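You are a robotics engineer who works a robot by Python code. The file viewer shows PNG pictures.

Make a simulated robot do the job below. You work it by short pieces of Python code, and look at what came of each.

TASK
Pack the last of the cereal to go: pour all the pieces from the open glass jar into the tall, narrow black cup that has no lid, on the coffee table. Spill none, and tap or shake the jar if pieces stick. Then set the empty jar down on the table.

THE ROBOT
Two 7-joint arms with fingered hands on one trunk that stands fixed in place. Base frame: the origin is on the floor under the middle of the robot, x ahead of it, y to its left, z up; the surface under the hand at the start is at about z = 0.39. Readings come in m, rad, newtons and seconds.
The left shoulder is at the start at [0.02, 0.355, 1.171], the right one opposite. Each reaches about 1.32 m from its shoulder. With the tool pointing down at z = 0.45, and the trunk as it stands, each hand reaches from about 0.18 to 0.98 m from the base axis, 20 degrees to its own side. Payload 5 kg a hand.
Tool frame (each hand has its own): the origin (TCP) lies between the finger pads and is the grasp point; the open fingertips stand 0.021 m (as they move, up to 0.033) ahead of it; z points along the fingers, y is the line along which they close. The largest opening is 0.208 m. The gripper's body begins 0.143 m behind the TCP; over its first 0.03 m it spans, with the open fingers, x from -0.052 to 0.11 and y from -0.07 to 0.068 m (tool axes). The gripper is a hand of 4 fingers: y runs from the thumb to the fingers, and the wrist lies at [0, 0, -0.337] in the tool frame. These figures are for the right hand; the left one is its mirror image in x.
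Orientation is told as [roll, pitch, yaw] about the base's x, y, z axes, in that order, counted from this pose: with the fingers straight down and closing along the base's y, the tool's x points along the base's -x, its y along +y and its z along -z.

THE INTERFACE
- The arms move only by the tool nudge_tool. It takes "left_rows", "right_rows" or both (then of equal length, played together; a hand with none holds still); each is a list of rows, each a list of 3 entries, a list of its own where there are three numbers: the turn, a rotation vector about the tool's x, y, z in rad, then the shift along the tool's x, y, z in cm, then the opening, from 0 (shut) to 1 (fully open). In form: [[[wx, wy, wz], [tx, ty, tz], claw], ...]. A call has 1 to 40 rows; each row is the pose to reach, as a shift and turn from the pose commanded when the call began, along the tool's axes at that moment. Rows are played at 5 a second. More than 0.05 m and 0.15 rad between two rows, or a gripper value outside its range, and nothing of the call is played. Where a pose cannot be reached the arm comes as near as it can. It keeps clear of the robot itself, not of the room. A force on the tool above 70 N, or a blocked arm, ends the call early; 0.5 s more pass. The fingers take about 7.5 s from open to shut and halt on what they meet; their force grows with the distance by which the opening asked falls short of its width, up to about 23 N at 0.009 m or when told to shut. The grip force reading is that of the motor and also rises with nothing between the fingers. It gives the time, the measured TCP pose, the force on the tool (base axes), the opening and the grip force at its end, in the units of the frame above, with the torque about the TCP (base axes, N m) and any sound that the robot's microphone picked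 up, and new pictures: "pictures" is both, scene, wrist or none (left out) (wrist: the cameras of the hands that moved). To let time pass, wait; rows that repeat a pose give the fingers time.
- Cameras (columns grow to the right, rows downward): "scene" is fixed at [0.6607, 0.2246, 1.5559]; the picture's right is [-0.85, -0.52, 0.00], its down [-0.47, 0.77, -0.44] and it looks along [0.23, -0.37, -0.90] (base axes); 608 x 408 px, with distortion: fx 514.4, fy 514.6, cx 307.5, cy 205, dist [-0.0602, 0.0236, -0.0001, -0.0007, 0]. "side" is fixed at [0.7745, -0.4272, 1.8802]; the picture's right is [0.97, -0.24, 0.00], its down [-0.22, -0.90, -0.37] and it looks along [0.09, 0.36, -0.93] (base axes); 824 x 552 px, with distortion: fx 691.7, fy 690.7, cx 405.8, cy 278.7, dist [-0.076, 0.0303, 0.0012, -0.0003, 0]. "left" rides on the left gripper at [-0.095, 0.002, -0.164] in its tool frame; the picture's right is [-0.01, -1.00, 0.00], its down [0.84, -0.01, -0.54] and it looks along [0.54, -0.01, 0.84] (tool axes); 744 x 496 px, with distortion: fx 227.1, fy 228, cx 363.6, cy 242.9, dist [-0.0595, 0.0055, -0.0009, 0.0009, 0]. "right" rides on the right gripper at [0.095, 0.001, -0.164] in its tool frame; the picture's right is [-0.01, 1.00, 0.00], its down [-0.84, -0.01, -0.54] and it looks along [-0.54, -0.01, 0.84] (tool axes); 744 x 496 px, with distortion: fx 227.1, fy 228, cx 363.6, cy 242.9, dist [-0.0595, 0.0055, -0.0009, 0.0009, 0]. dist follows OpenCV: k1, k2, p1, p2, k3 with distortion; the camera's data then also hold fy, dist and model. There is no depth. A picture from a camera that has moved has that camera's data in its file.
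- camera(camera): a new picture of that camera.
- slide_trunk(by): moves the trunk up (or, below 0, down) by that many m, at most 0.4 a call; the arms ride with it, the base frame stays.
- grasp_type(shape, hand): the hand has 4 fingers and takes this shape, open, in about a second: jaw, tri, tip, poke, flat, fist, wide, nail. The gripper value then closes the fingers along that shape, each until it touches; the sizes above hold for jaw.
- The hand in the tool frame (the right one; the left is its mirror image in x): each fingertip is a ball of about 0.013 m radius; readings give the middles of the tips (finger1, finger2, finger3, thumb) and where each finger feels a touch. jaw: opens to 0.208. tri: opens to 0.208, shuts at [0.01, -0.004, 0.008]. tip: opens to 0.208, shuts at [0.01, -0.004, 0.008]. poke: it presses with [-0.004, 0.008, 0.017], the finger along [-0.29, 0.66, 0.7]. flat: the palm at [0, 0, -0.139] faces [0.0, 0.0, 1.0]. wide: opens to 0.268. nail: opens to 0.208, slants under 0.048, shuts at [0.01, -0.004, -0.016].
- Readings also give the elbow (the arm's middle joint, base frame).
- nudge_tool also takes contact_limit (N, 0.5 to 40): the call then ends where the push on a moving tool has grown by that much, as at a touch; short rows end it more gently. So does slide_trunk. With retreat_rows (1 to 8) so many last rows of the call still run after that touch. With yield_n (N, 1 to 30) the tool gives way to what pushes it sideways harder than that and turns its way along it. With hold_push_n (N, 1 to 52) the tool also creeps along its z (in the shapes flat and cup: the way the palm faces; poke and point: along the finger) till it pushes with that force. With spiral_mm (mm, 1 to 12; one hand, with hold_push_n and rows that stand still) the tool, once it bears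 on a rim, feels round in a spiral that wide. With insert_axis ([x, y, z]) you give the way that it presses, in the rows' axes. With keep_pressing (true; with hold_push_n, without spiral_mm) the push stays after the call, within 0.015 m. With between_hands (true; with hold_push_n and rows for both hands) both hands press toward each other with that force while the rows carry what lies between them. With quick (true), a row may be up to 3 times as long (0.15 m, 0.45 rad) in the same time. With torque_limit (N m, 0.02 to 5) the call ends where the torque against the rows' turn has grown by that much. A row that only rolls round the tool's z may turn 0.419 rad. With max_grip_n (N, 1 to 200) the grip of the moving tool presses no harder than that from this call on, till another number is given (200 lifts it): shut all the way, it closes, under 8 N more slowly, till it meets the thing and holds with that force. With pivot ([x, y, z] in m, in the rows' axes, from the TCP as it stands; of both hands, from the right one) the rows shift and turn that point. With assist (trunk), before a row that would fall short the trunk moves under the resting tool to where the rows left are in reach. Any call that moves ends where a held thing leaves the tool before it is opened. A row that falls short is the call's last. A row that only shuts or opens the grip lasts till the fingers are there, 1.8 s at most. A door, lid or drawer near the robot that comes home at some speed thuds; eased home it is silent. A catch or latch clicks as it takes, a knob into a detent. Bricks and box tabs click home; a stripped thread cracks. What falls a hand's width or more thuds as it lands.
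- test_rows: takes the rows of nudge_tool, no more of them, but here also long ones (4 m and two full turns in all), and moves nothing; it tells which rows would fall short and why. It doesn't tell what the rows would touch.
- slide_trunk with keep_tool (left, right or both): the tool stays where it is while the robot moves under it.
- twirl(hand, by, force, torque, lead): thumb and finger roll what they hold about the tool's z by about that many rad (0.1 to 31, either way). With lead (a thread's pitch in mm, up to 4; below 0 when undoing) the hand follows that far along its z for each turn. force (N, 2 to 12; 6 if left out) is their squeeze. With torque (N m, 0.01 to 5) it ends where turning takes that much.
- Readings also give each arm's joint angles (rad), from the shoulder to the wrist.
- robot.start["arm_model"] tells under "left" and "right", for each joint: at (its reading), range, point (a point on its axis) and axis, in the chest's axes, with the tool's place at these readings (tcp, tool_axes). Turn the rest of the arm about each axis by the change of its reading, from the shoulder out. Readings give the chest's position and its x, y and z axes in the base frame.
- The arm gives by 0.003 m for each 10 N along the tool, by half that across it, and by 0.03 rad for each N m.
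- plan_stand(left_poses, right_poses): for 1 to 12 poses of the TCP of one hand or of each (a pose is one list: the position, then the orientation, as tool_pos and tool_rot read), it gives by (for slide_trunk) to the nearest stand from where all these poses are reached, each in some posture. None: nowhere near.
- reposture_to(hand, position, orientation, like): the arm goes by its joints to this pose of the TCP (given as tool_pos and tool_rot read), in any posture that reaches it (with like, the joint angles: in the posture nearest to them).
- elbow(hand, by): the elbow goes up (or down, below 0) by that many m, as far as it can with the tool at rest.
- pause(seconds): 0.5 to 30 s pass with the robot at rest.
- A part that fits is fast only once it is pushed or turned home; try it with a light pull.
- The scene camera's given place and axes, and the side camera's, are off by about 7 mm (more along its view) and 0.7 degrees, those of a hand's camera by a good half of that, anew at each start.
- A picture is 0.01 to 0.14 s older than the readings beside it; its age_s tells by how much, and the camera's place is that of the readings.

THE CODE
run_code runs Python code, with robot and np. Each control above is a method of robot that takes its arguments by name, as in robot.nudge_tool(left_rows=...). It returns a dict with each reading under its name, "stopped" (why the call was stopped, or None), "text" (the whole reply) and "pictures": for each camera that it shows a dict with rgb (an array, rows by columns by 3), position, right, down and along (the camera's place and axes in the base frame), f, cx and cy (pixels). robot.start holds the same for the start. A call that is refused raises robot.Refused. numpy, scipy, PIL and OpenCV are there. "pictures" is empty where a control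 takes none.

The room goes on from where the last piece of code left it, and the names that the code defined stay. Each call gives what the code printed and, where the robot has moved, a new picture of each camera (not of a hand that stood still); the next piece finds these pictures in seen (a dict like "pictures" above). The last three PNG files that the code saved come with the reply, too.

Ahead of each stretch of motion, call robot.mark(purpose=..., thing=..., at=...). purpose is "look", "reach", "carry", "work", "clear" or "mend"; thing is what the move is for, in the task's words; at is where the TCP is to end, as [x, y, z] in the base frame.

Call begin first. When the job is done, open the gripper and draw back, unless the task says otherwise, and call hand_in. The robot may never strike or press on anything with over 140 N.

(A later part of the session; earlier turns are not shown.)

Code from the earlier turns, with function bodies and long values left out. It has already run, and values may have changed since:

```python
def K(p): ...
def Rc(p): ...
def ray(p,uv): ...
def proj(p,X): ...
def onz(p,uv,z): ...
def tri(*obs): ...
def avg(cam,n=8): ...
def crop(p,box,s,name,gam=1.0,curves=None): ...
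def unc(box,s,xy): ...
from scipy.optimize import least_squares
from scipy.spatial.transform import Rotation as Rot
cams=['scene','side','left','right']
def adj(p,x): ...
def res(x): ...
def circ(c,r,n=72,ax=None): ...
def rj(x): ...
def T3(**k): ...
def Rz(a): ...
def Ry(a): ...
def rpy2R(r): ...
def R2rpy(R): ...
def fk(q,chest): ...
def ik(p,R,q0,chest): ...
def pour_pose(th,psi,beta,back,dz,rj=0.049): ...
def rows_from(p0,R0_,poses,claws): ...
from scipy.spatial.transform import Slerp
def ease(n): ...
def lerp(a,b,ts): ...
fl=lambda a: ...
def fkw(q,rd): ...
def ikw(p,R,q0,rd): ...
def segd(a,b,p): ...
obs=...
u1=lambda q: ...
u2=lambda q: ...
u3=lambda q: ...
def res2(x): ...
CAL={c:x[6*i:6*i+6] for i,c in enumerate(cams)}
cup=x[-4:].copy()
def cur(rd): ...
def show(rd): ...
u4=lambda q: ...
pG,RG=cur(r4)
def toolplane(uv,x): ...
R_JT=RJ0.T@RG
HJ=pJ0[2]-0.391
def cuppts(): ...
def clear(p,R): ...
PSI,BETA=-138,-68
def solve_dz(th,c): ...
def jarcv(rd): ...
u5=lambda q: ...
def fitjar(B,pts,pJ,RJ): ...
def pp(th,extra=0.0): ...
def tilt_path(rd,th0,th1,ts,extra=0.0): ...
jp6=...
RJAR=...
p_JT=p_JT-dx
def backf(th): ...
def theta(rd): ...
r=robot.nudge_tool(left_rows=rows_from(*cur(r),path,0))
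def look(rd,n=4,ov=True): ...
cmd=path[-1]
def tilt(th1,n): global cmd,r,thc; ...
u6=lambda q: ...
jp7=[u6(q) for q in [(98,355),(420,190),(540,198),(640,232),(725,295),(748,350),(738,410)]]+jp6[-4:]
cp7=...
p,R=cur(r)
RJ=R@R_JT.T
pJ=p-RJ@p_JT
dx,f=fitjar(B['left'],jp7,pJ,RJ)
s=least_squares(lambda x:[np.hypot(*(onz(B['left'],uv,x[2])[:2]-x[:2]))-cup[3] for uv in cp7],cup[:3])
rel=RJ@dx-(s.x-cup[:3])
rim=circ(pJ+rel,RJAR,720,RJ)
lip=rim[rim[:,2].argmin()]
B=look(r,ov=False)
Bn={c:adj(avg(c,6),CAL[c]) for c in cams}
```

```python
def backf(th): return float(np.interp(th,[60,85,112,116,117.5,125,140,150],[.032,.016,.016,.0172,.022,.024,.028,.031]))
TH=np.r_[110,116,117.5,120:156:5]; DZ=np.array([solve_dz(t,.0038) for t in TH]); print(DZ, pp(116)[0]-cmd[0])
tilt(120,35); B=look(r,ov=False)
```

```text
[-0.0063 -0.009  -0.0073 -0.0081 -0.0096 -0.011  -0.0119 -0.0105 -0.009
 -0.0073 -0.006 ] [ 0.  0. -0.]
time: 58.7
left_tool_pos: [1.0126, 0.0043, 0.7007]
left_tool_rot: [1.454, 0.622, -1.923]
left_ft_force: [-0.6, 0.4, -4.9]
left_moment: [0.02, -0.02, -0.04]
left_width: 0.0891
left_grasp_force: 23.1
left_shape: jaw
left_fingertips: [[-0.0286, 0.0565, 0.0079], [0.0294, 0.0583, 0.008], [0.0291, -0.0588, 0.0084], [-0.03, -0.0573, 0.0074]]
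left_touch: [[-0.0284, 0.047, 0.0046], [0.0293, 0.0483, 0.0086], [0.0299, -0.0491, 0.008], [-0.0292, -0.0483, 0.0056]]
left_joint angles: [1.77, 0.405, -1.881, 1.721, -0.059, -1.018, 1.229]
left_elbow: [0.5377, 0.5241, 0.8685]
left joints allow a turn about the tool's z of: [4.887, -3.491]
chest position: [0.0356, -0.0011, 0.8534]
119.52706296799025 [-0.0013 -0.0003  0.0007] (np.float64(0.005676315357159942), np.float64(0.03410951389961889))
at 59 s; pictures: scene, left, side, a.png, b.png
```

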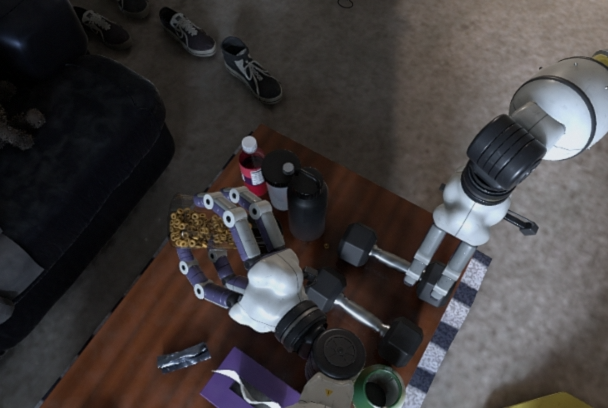

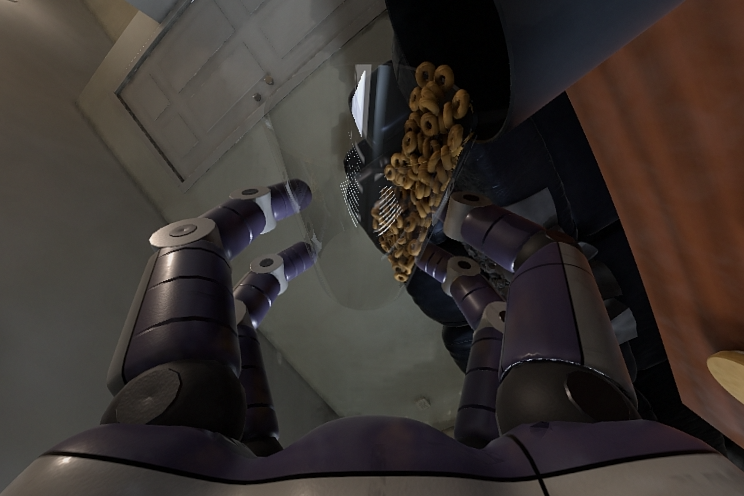

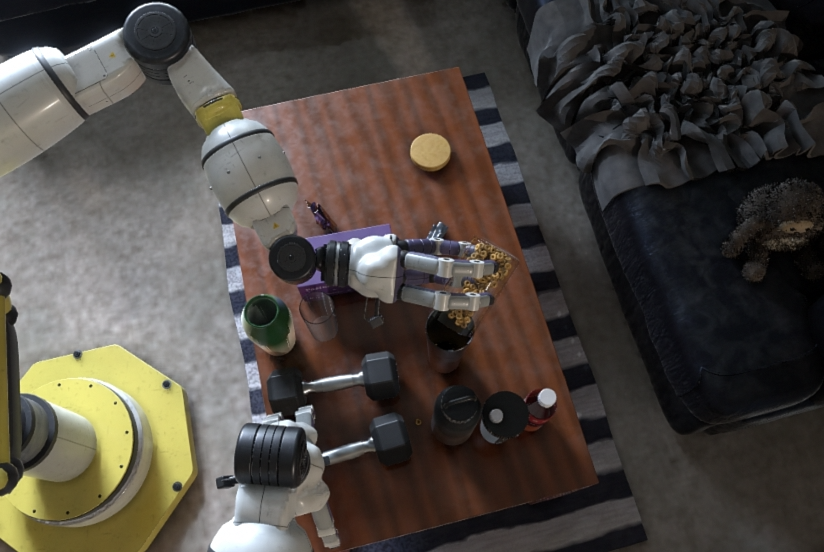

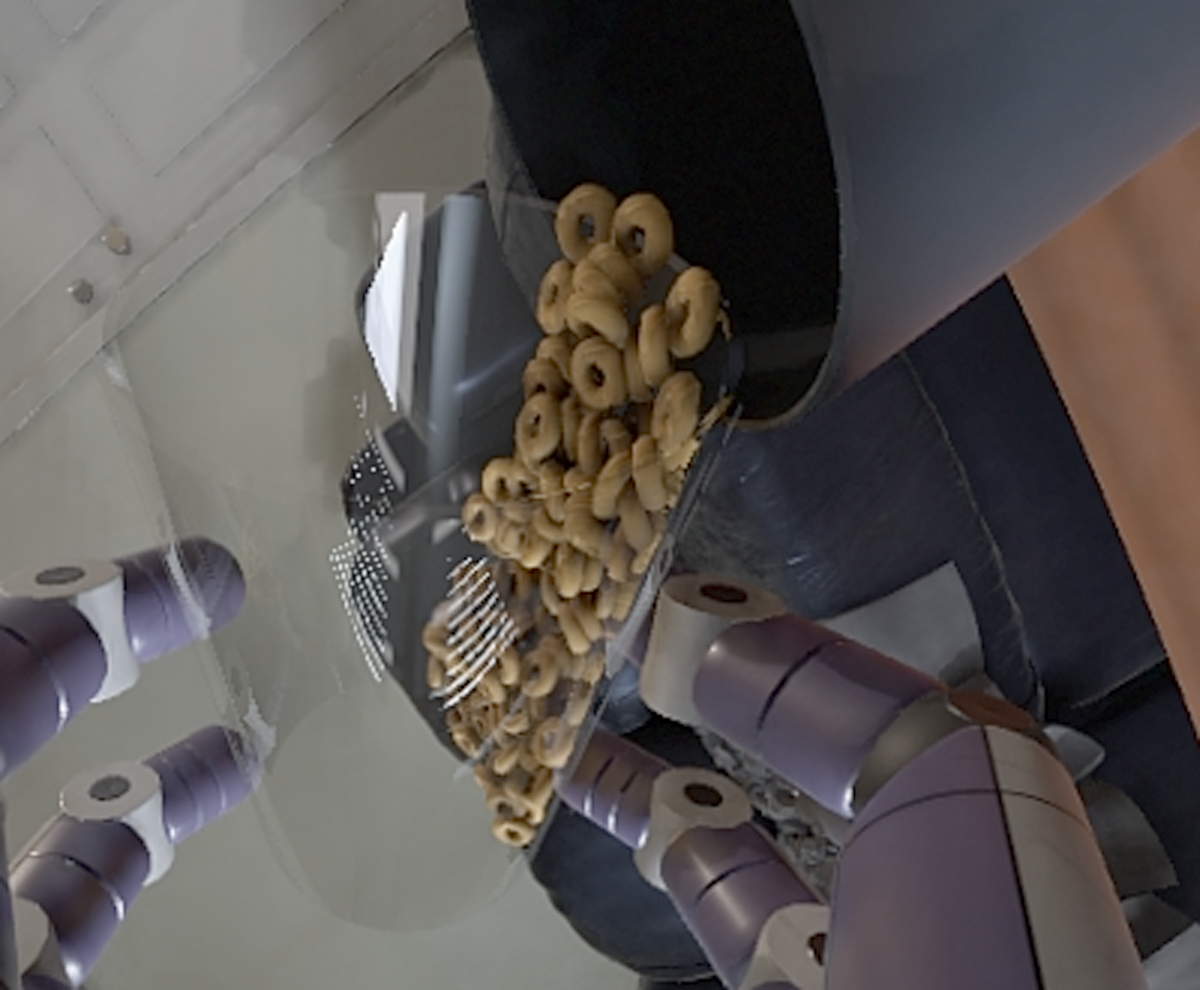

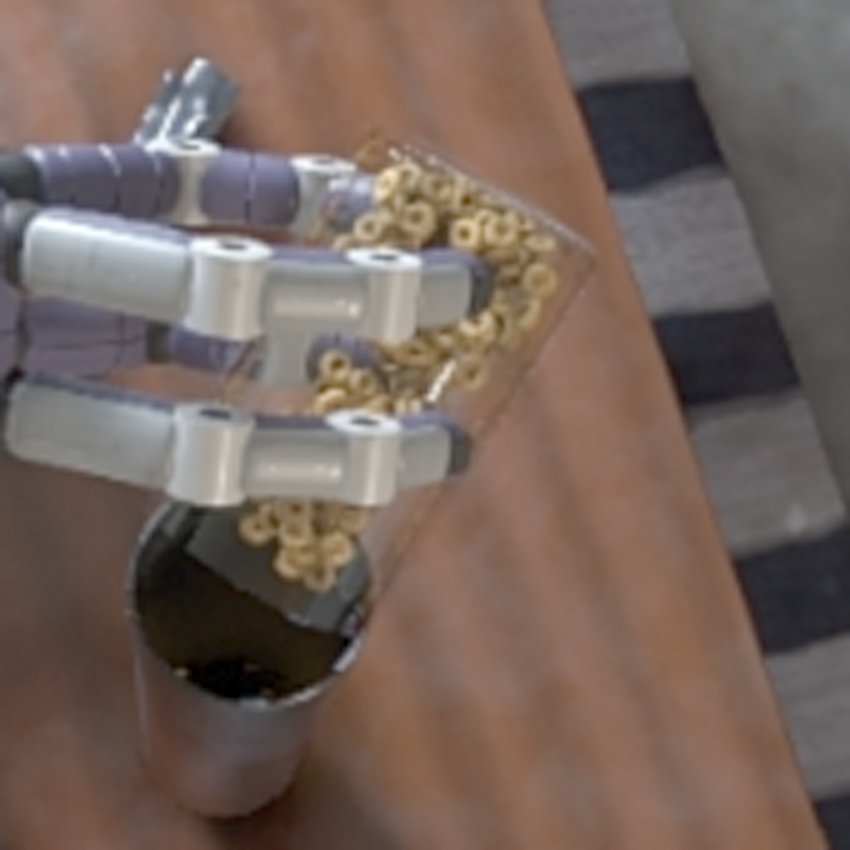

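```python
tilt(126,35); B=look(r,ov=False)
```

```text
time: 66.1
left_tool_pos: [1.0063, -0.0005, 0.7049]
left_tool_rot: [1.519, 0.721, -1.883]
left_ft_force: [-1.2, 0.2, -3.9]
left_moment: [0.01, 0.07, 0.02]
left_width: 0.0891
left_grasp_force: 23.1
left_shape: jaw
left_fingertips: [[-0.0286, 0.0565, 0.0079], [0.0294, 0.0583, 0.008], [0.0291, -0.0588, 0.0084], [-0.03, -0.0573, 0.0074]]
left_touch: [[-0.0281, 0.0468, 0.0052], [0.029, 0.0472, 0.0095], [0.0289, -0.0488, 0.0082], [-0.029, -0.0482, 0.0058]]
left_joint angles: [1.784, 0.386, -1.923, 1.73, -0.127, -1.068, 1.208]
left_elbow: [0.5429, 0.5149, 0.8708]
left joints allow a turn about the tool's z of: [4.887, -3.665]
chest position: [0.0359, 0.0013, 0.8519]
125.89923911510715 [-0.0012  0.0006  0.0002] (np.float64(0.004356583573589819), np.float64(0.036198718458138934))
at 66 s; pictures: scene, left, side, a.png, b.png
```

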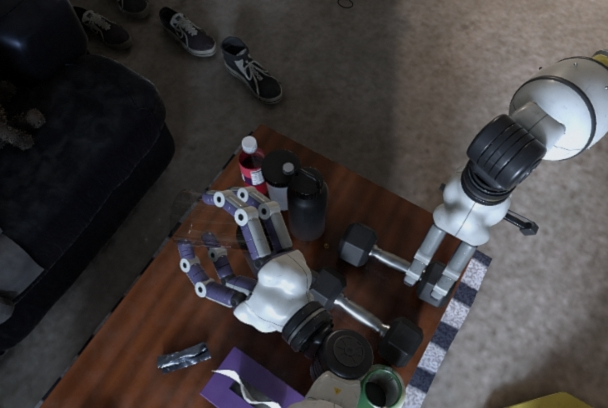

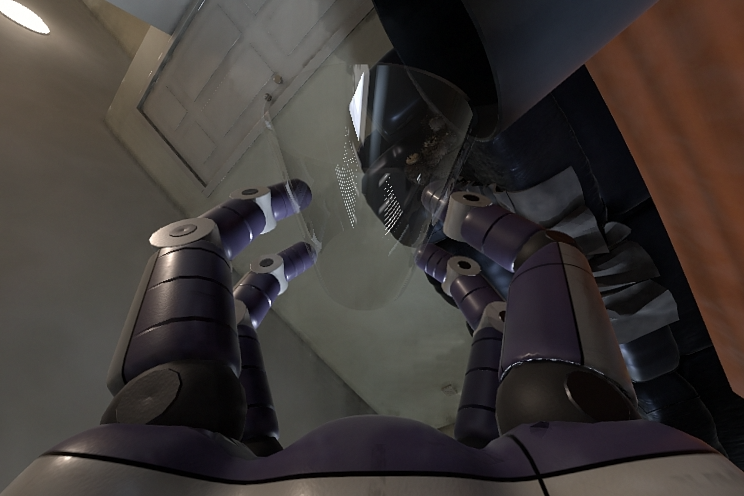

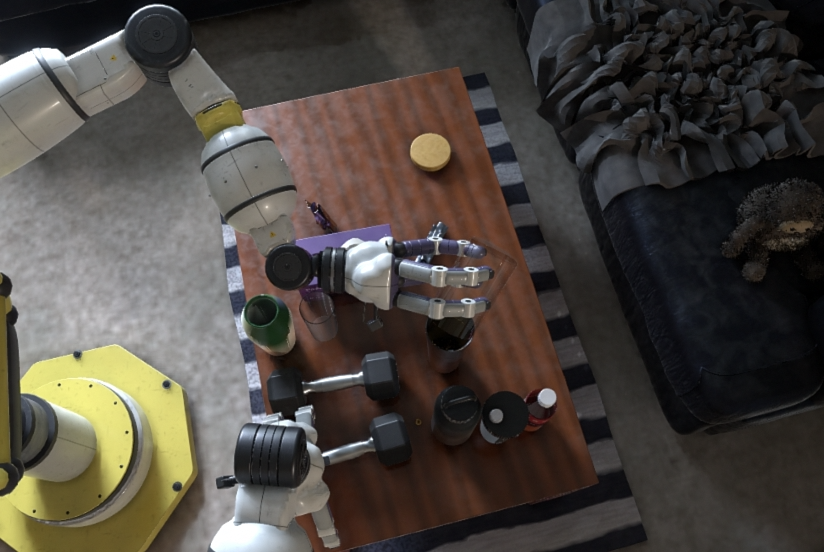

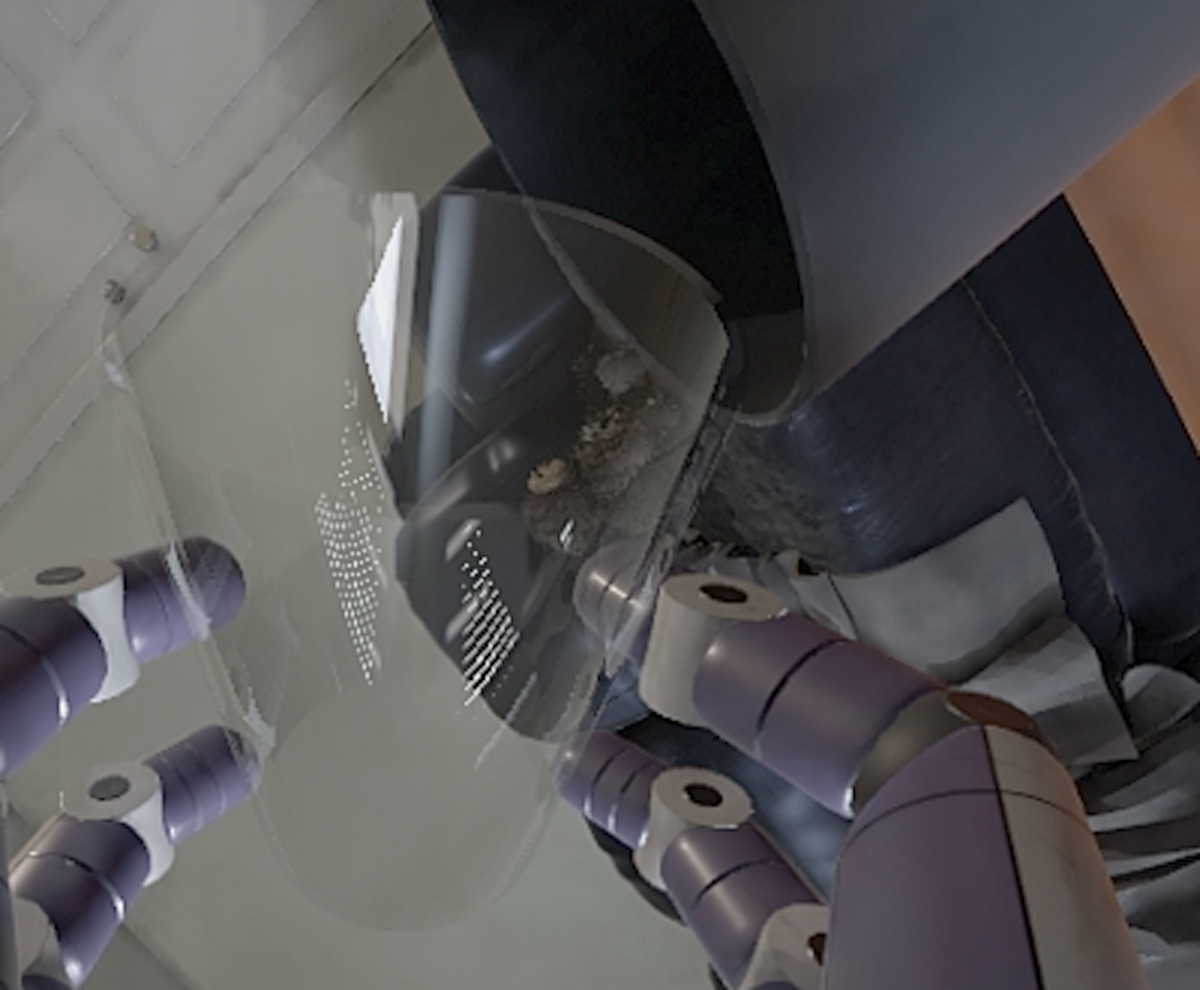

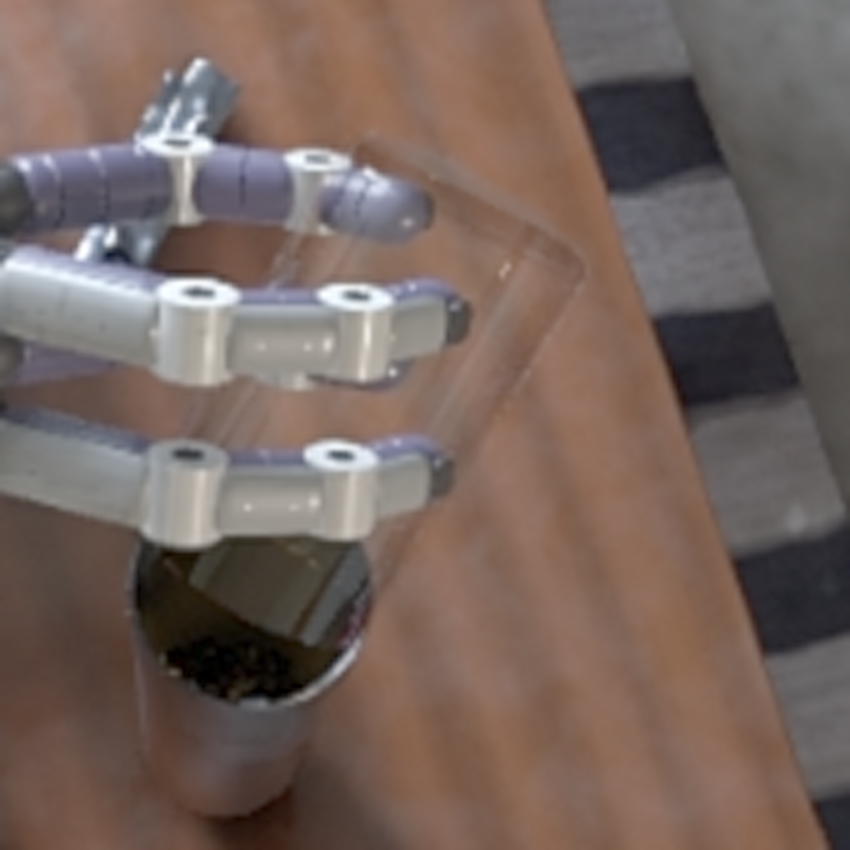

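```python
Bn={c:adj(avg(c,8),CAL[c]) for c in cams}
crop(Bn['left'],(370,100,480,210),9,'a.png',0.55)
crop(Bn['scene'],(150,120,500,408),4,'b.png',0.5)
crop(Bn['side'],(200,180,660,552),3,'c.png',0.6)
for uv in [(754,270),(730,250),(800,235)]: print(tri((Bn['side'],uv),(Bn['left'],u6((545,475)))))
```

```text
(array([ 1.5891, -0.0482,  0.6066]), [0.0314, 0.0314])
(array([ 1.5491, -0.0241,  0.615 ]), [0.0059, 0.0059])
(array([ 1.7153, -0.0231,  0.6066]), [0.007, 0.007])
at 66 s; pictures: a.png, b.png, c.png
```

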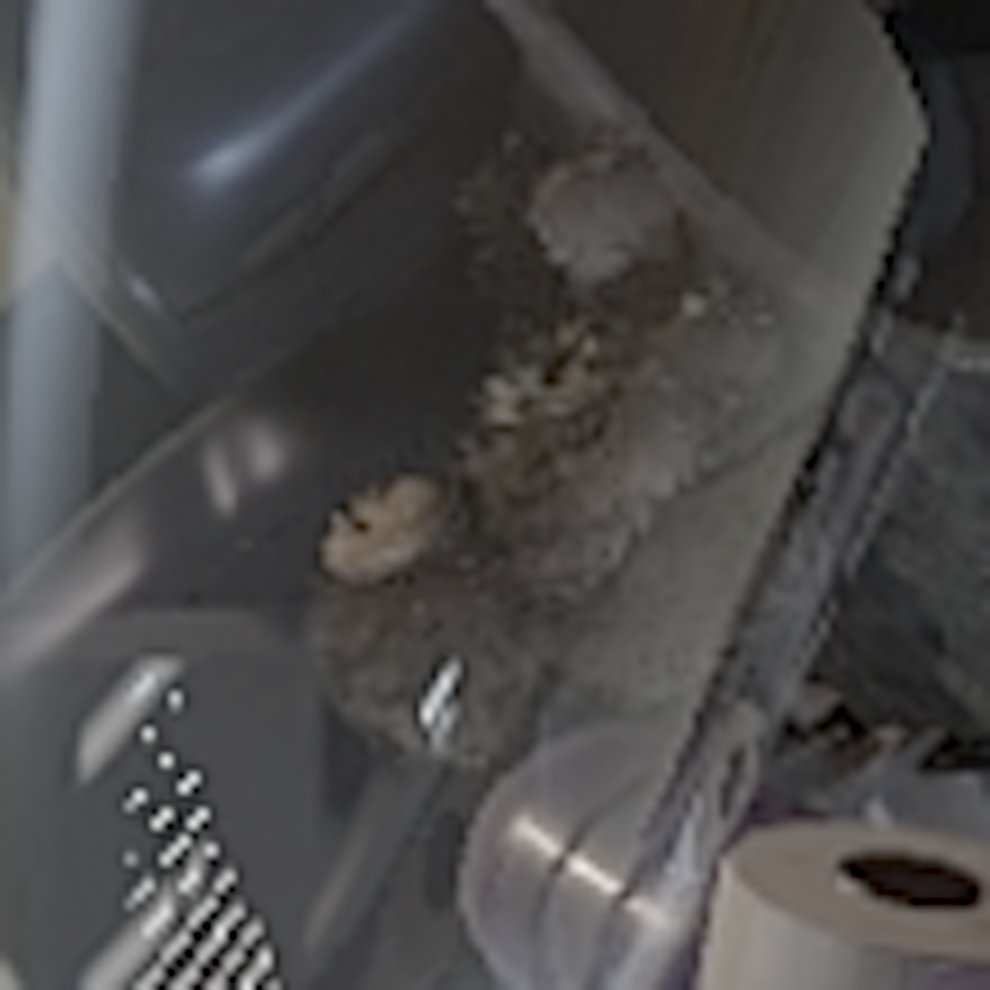

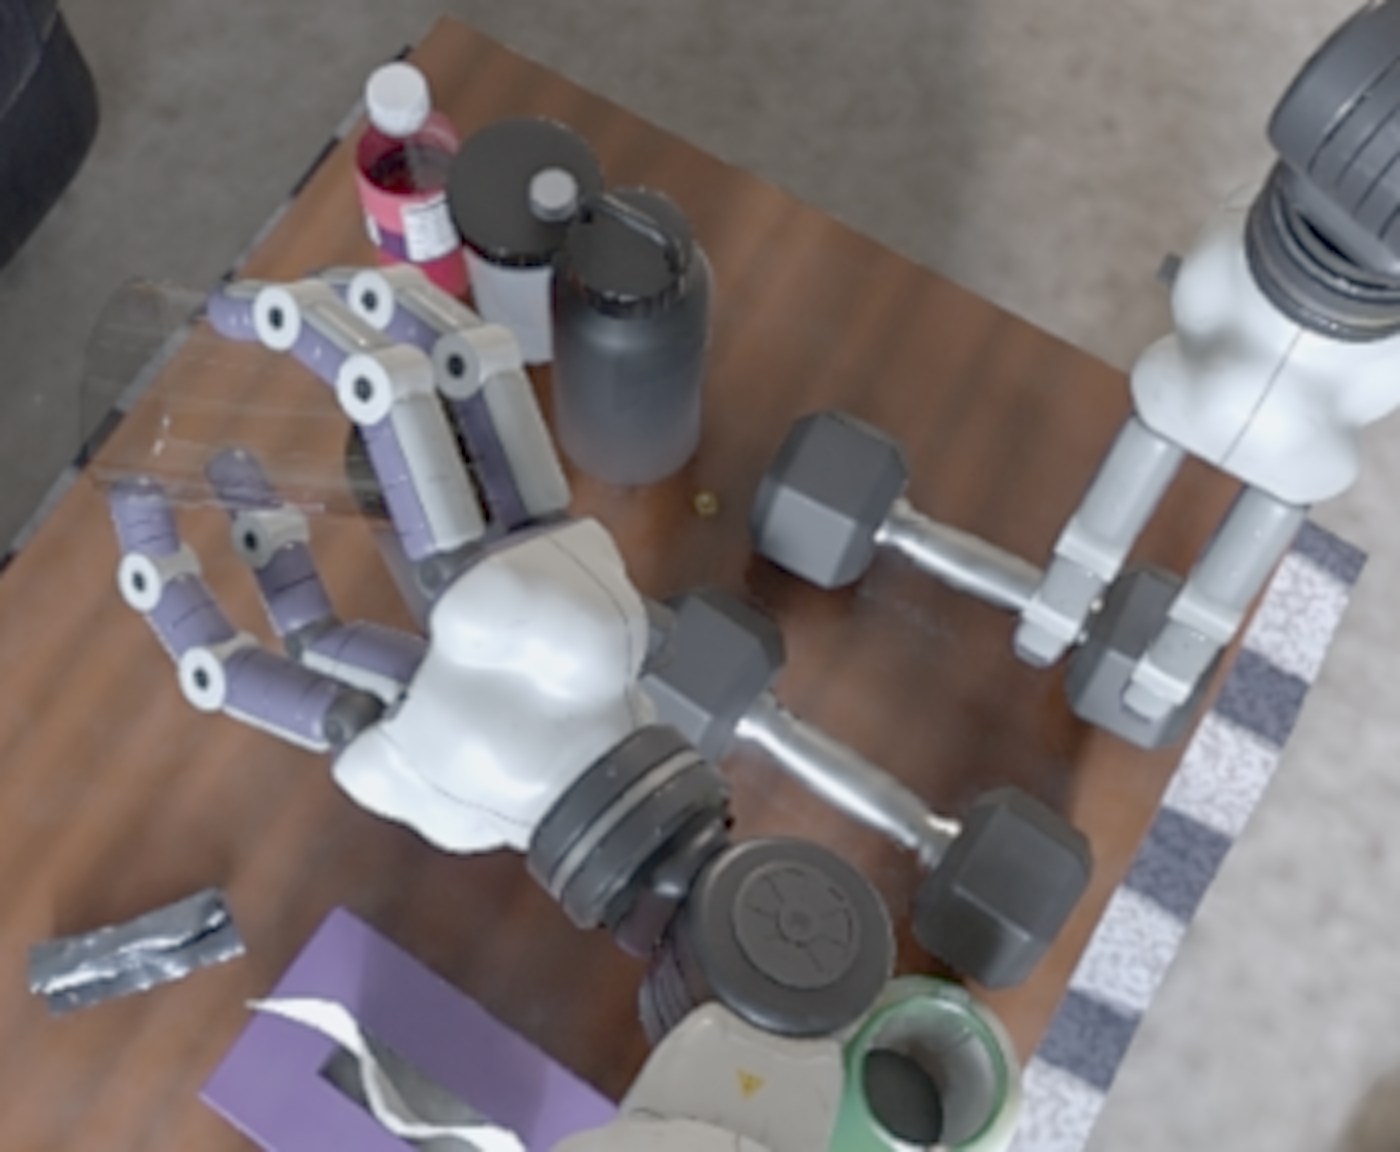

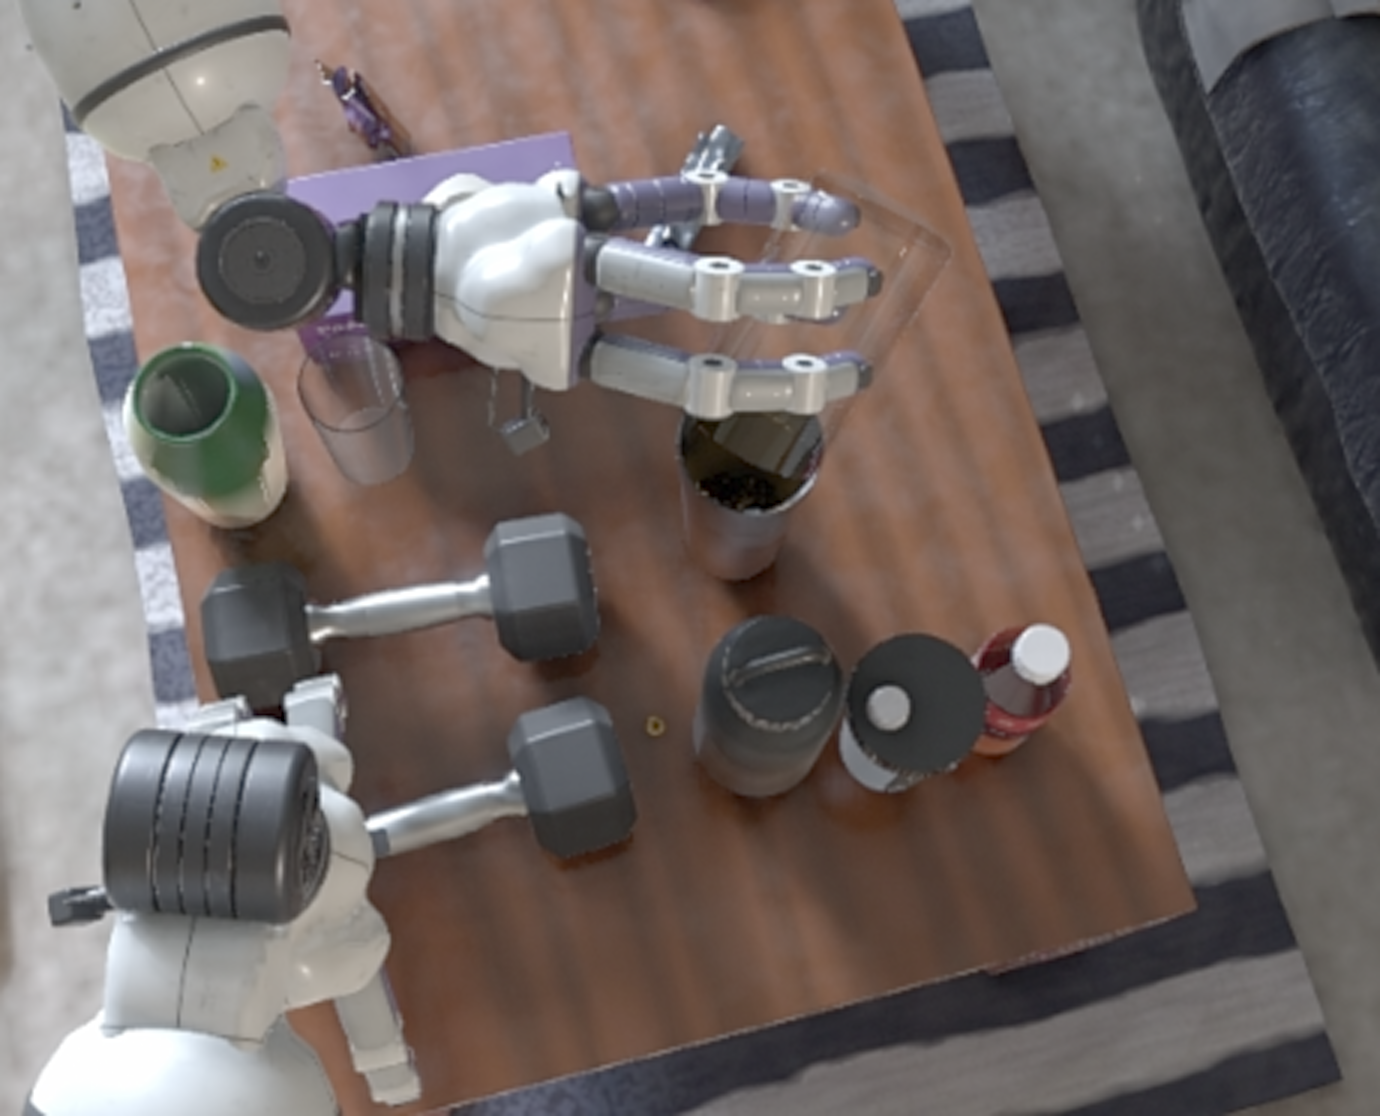

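```python
from scipy.interpolate import CubicSpline
from scipy.spatial.transform import RotationSpline
pP=pG+np.array([-0.025,0.02,0])
w1=pour_pose(100,PSI,BETA,0.036,0.022,RJAR)[:2]; w2=pour_pose(62,PSI,BETA,0.052,0.028,RJAR)[:2]
w3=(np.array([1.105,0.076,0.56]),Slerp([0,1],Rot.from_matrix([RG,w2[1]]))(0.35).as_matrix())
w4=(pP+[0,0,0.025],RG)
W=[cmd,w1,w2,w3,w4]; tk=[0,.2,.46,.73,1]
cs=CubicSpline(tk,[w[0] for w in W]); rs=RotationSpline(tk,Rot.from_matrix([w[1] for w in W]))
path=[(cs(t),rs(t).as_matrix()) for t in ease(32)]
print(np.array([clear(*a) for a in path]).T.round(3))
q=np.array(r['left_joint angles'])
for p,R in path+[(pP,RG)]:
    q,e=ikw(p,R,q,r);pts=fkw(q,r)[2]
d={k:round(float(segd(pts[4],pts[5],v)),3) for k,v in obs.items()};print(q.round(2),pts[3],d)
mx=max(Rot.from_matrix(a[1]@b[1].T).magnitude() for a,b in zip(path[:-1],path[1:]));print(mx)
low=[]
for p,R in path:
    RJ=R@R_JT.T; low.append(circ(p-RJ@p_JT-HJ*RJ[:,2],RJAR,ax=RJ)[:,2].min())
print(np.round(low[-10:],3))
cl=np.array([clear(*a) for a in path]).min(0)
assert cl[0]>.0035 and cl[1]>.02 and mx<.15 and min(low)>.405
robot.mark(purpose="carry",thing="empty glass jar",at=fl(pP))
r=robot.nudge_tool(left_rows=rows_from(*cmd,path,0)); cmd=path[-1]; show(r)
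B=adj(avg('left',4),CAL['left']); crop(B,(180,0,560,330),3,'a.png',0.6,jarcv(r))
```

```text
[[0.004 0.005 0.006 0.008 0.011 0.014 0.017 0.02  0.022 0.024 0.025 0.025
  0.025 0.025 0.027 0.031 0.039 0.049 0.06  0.071 0.081 0.09  0.098 0.104
  0.109 0.114 0.117 0.12  0.122 0.123 0.124 0.124]
 [0.036 0.037 0.039 0.041 0.043 0.045 0.047 0.048 0.048 0.048 0.047 0.047
  0.046 0.045 0.044 0.043 0.041 0.04  0.04  0.041 0.044 0.047 0.05  0.053
  0.055 0.057 0.058 0.058 0.058 0.058 0.058 0.058]]
[ 1.36  0.43 -1.46  1.05  1.87 -0.28  0.97] [0.5069 0.535  0.6888] {'fig': 0.135, 'tis': 0.114, 'vase': 0.335, 'box': 0.116}
0.14621089085947522
[0.464 0.454 0.446 0.438 0.431 0.425 0.421 0.417 0.415 0.415]
time: 73.1
left_tool_pos: [1.1174, 0.0782, 0.4771]
left_tool_rot: [-0.015, -1.144, -0.773]
left_ft_force: [0.6, -1.0, -3.1]
left_moment: [-0.01, 0.0, 0.0]
left_width: 0.0887
left_grasp_force: 23.1
left_shape: jaw
left_fingertips: [[-0.0286, 0.0565, 0.0079], [0.0294, 0.0583, 0.008], [0.0291, -0.0588, 0.0084], [-0.03, -0.0573, 0.0074]]
left_touch: [[-0.028, 0.0466, 0.0052], [0.0295, 0.0485, 0.0087], [0.03, -0.0497, 0.0082], [-0.0292, -0.0477, 0.0058]]
left_joint angles: [1.419, 0.45, -1.515, 1.084, 1.869, -0.276, 1.033]
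left_elbow: [0.5118, 0.5445, 0.7095]
left joints allow a turn about the tool's z of: [4.014, -2.618]
chest position: [0.0361, 0.0004, 0.8507]
at 73 s; pictures: scene, left, side, a.png
```

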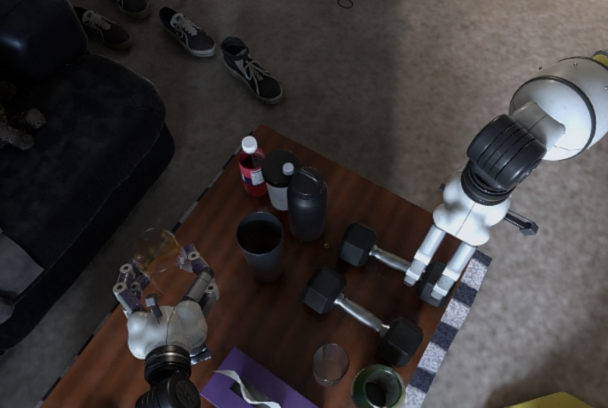

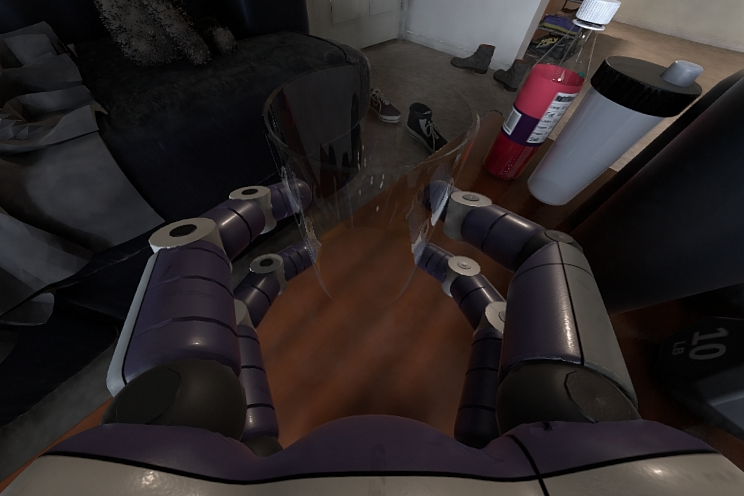

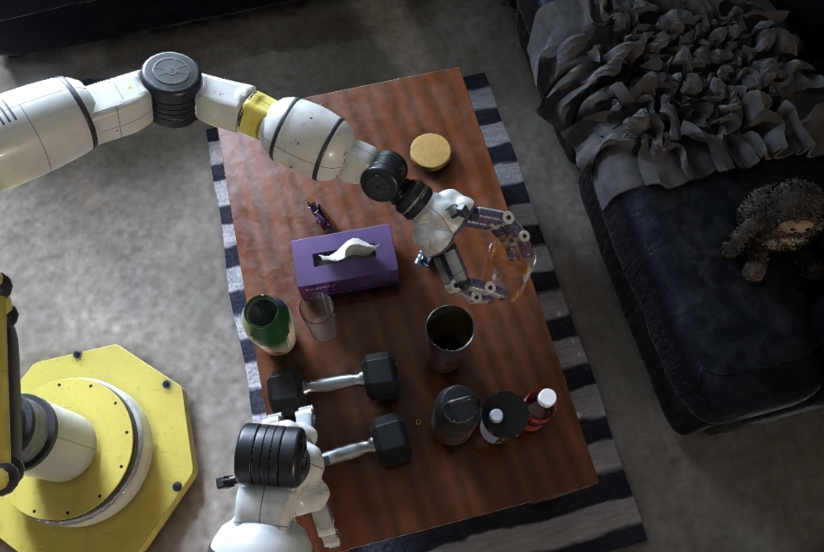

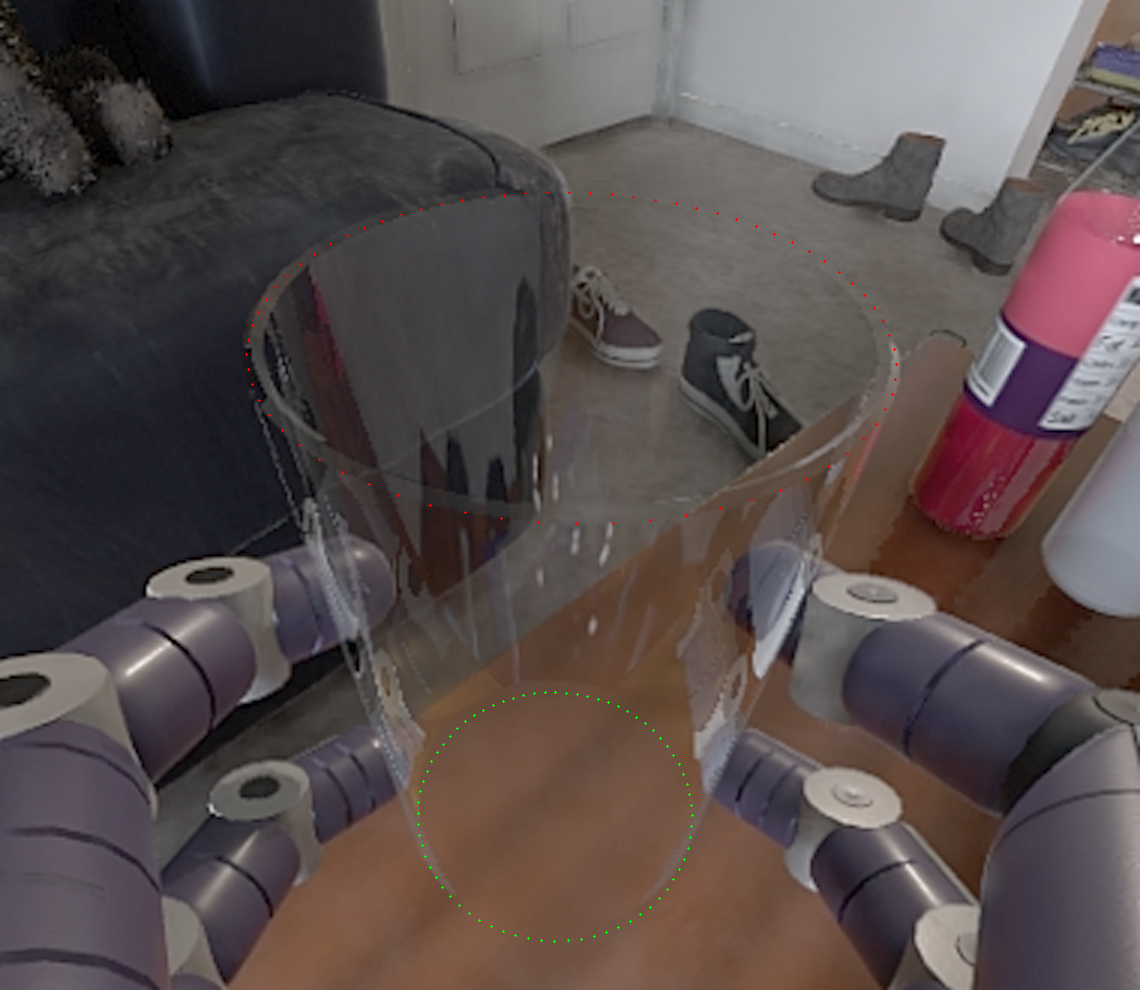

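```python
zs=[.021,.016,.011,.007,.004,.002,.0005,-.001,-.002,-.003,-.004]
path=[(pP+[0,0,z],RG) for z in zs]
robot.mark(purpose="carry",thing="empty glass jar",at=fl(pP))
r=robot.nudge_tool(left_rows=rows_from(*cmd,path,0),contact_limit=3.5); show(r); print(r['stopped'])
```

```text
time: 75.5
left_tool_pos: [1.1161, 0.0778, 0.4517]
left_tool_rot: [-0.01, -1.142, -0.778]
left_ft_force: [-0.3, -0.3, -3.2]
left_moment: [0.03, -0.04, 0.01]
left_width: 0.0887
left_grasp_force: 22.9
left_shape: jaw
left_fingertips: [[-0.0286, 0.0565, 0.0079], [0.0294, 0.0583, 0.008], [0.0291, -0.0588, 0.0084], [-0.03, -0.0573, 0.0074]]
left_touch: [[-0.0276, 0.0474, 0.0058], [0.0291, 0.0488, 0.0089], [0.0301, -0.0482, 0.007], [-0.0294, -0.0479, 0.0053]]
left_joint angles: [1.372, 0.435, -1.471, 1.054, 1.876, -0.279, 0.97]
left_elbow: [0.5092, 0.5371, 0.6915]
left joints allow a turn about the tool's z of: [4.014, -2.618]
chest position: [0.0361, 0.0004, 0.8507]
stopped in row 10 (left hand): the force on the tool changed by as much as was asked; the commanded pose now lies on the row's line, as far along as the tool got
stopped in row 10 (left hand): the force on the tool changed by as much as was asked; the commanded pose now lies on the row's line, as far along as the tool got
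at 76 s; pictures: scene, left, side
```

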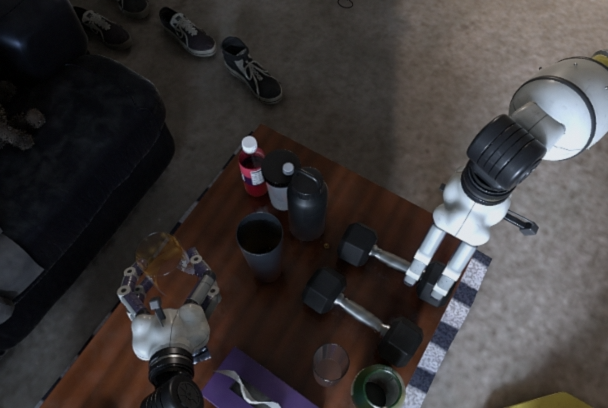

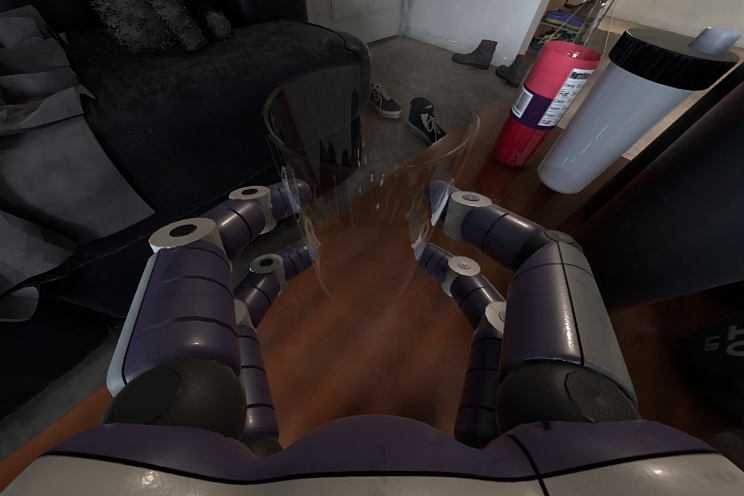

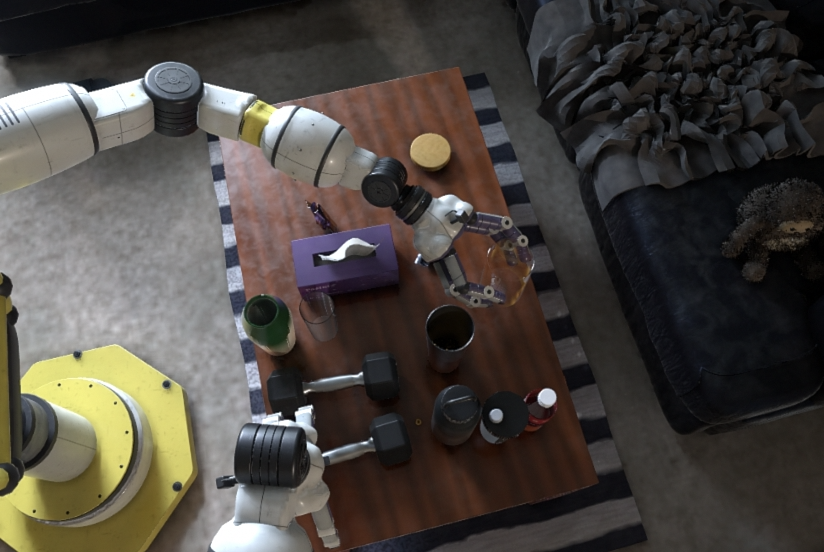

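```python
p,R=cur(r); p1=p-[0,0,.0007]
pOut=np.array([1.02,0.22,0.68]); c1=p1-0.11*R[:,2]
path=[(p1,R)]*9+[((1-t)**2*p1+2*t*(1-t)*c1+t*t*pOut,R) for t in ease(14)]
cl=list(np.linspace(.44,.65,9))+list(np.linspace(.66,.75,14))
rows=rows_from(p,R,path,cl)
print(robot.test_rows(left_rows=rows)['text'])
robot.mark(purpose="clear",thing="empty glass jar",at=fl(pOut))
r=robot.nudge_tool(left_rows=rows); show(r)
B7={c:adj(avg(c,8),CAL[c]) for c in cams}
crop(B7['side'],(270,220,620,552),4,'a.png',0.6)
crop(B7['scene'],(150,120,500,408),4,'b.png',0.5)
crop(B7['right'],(260,100,560,420),4,'c.png',0.5)
```

```text
every row is in reach
left fingertips at the last pose, as now bent (base frame): [[1.073, 0.246, 0.702], [1.057, 0.264, 0.65], [0.974, 0.181, 0.65], [0.993, 0.166, 0.704]]
time: 82.2
left_tool_pos: [1.0195, 0.2186, 0.6786]
left_tool_rot: [-0.011, -1.143, -0.775]
left_ft_force: [0.1, -0.1, -0.4]
left_moment: [0.0, 0.03, 0.0]
left_width: 0.1551
left_grasp_force: 0.0
left_shape: jaw
left_fingertips: [[-0.0292, 0.0904, 0.0088], [0.0289, 0.0899, 0.0093], [0.0294, -0.0902, 0.0083], [-0.0301, -0.09, 0.0089]]
left_joint angles: [1.707, 0.846, -1.616, 1.55, 1.775, -0.387, 1.347]
left_elbow: [0.4228, 0.7113, 0.8432]
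left joints allow a turn about the tool's z of: [4.363, -2.443]
chest position: [0.036, 0.0004, 0.8508]
at 82 s; pictures: scene, left, side, a.png, b.png, c.png
```

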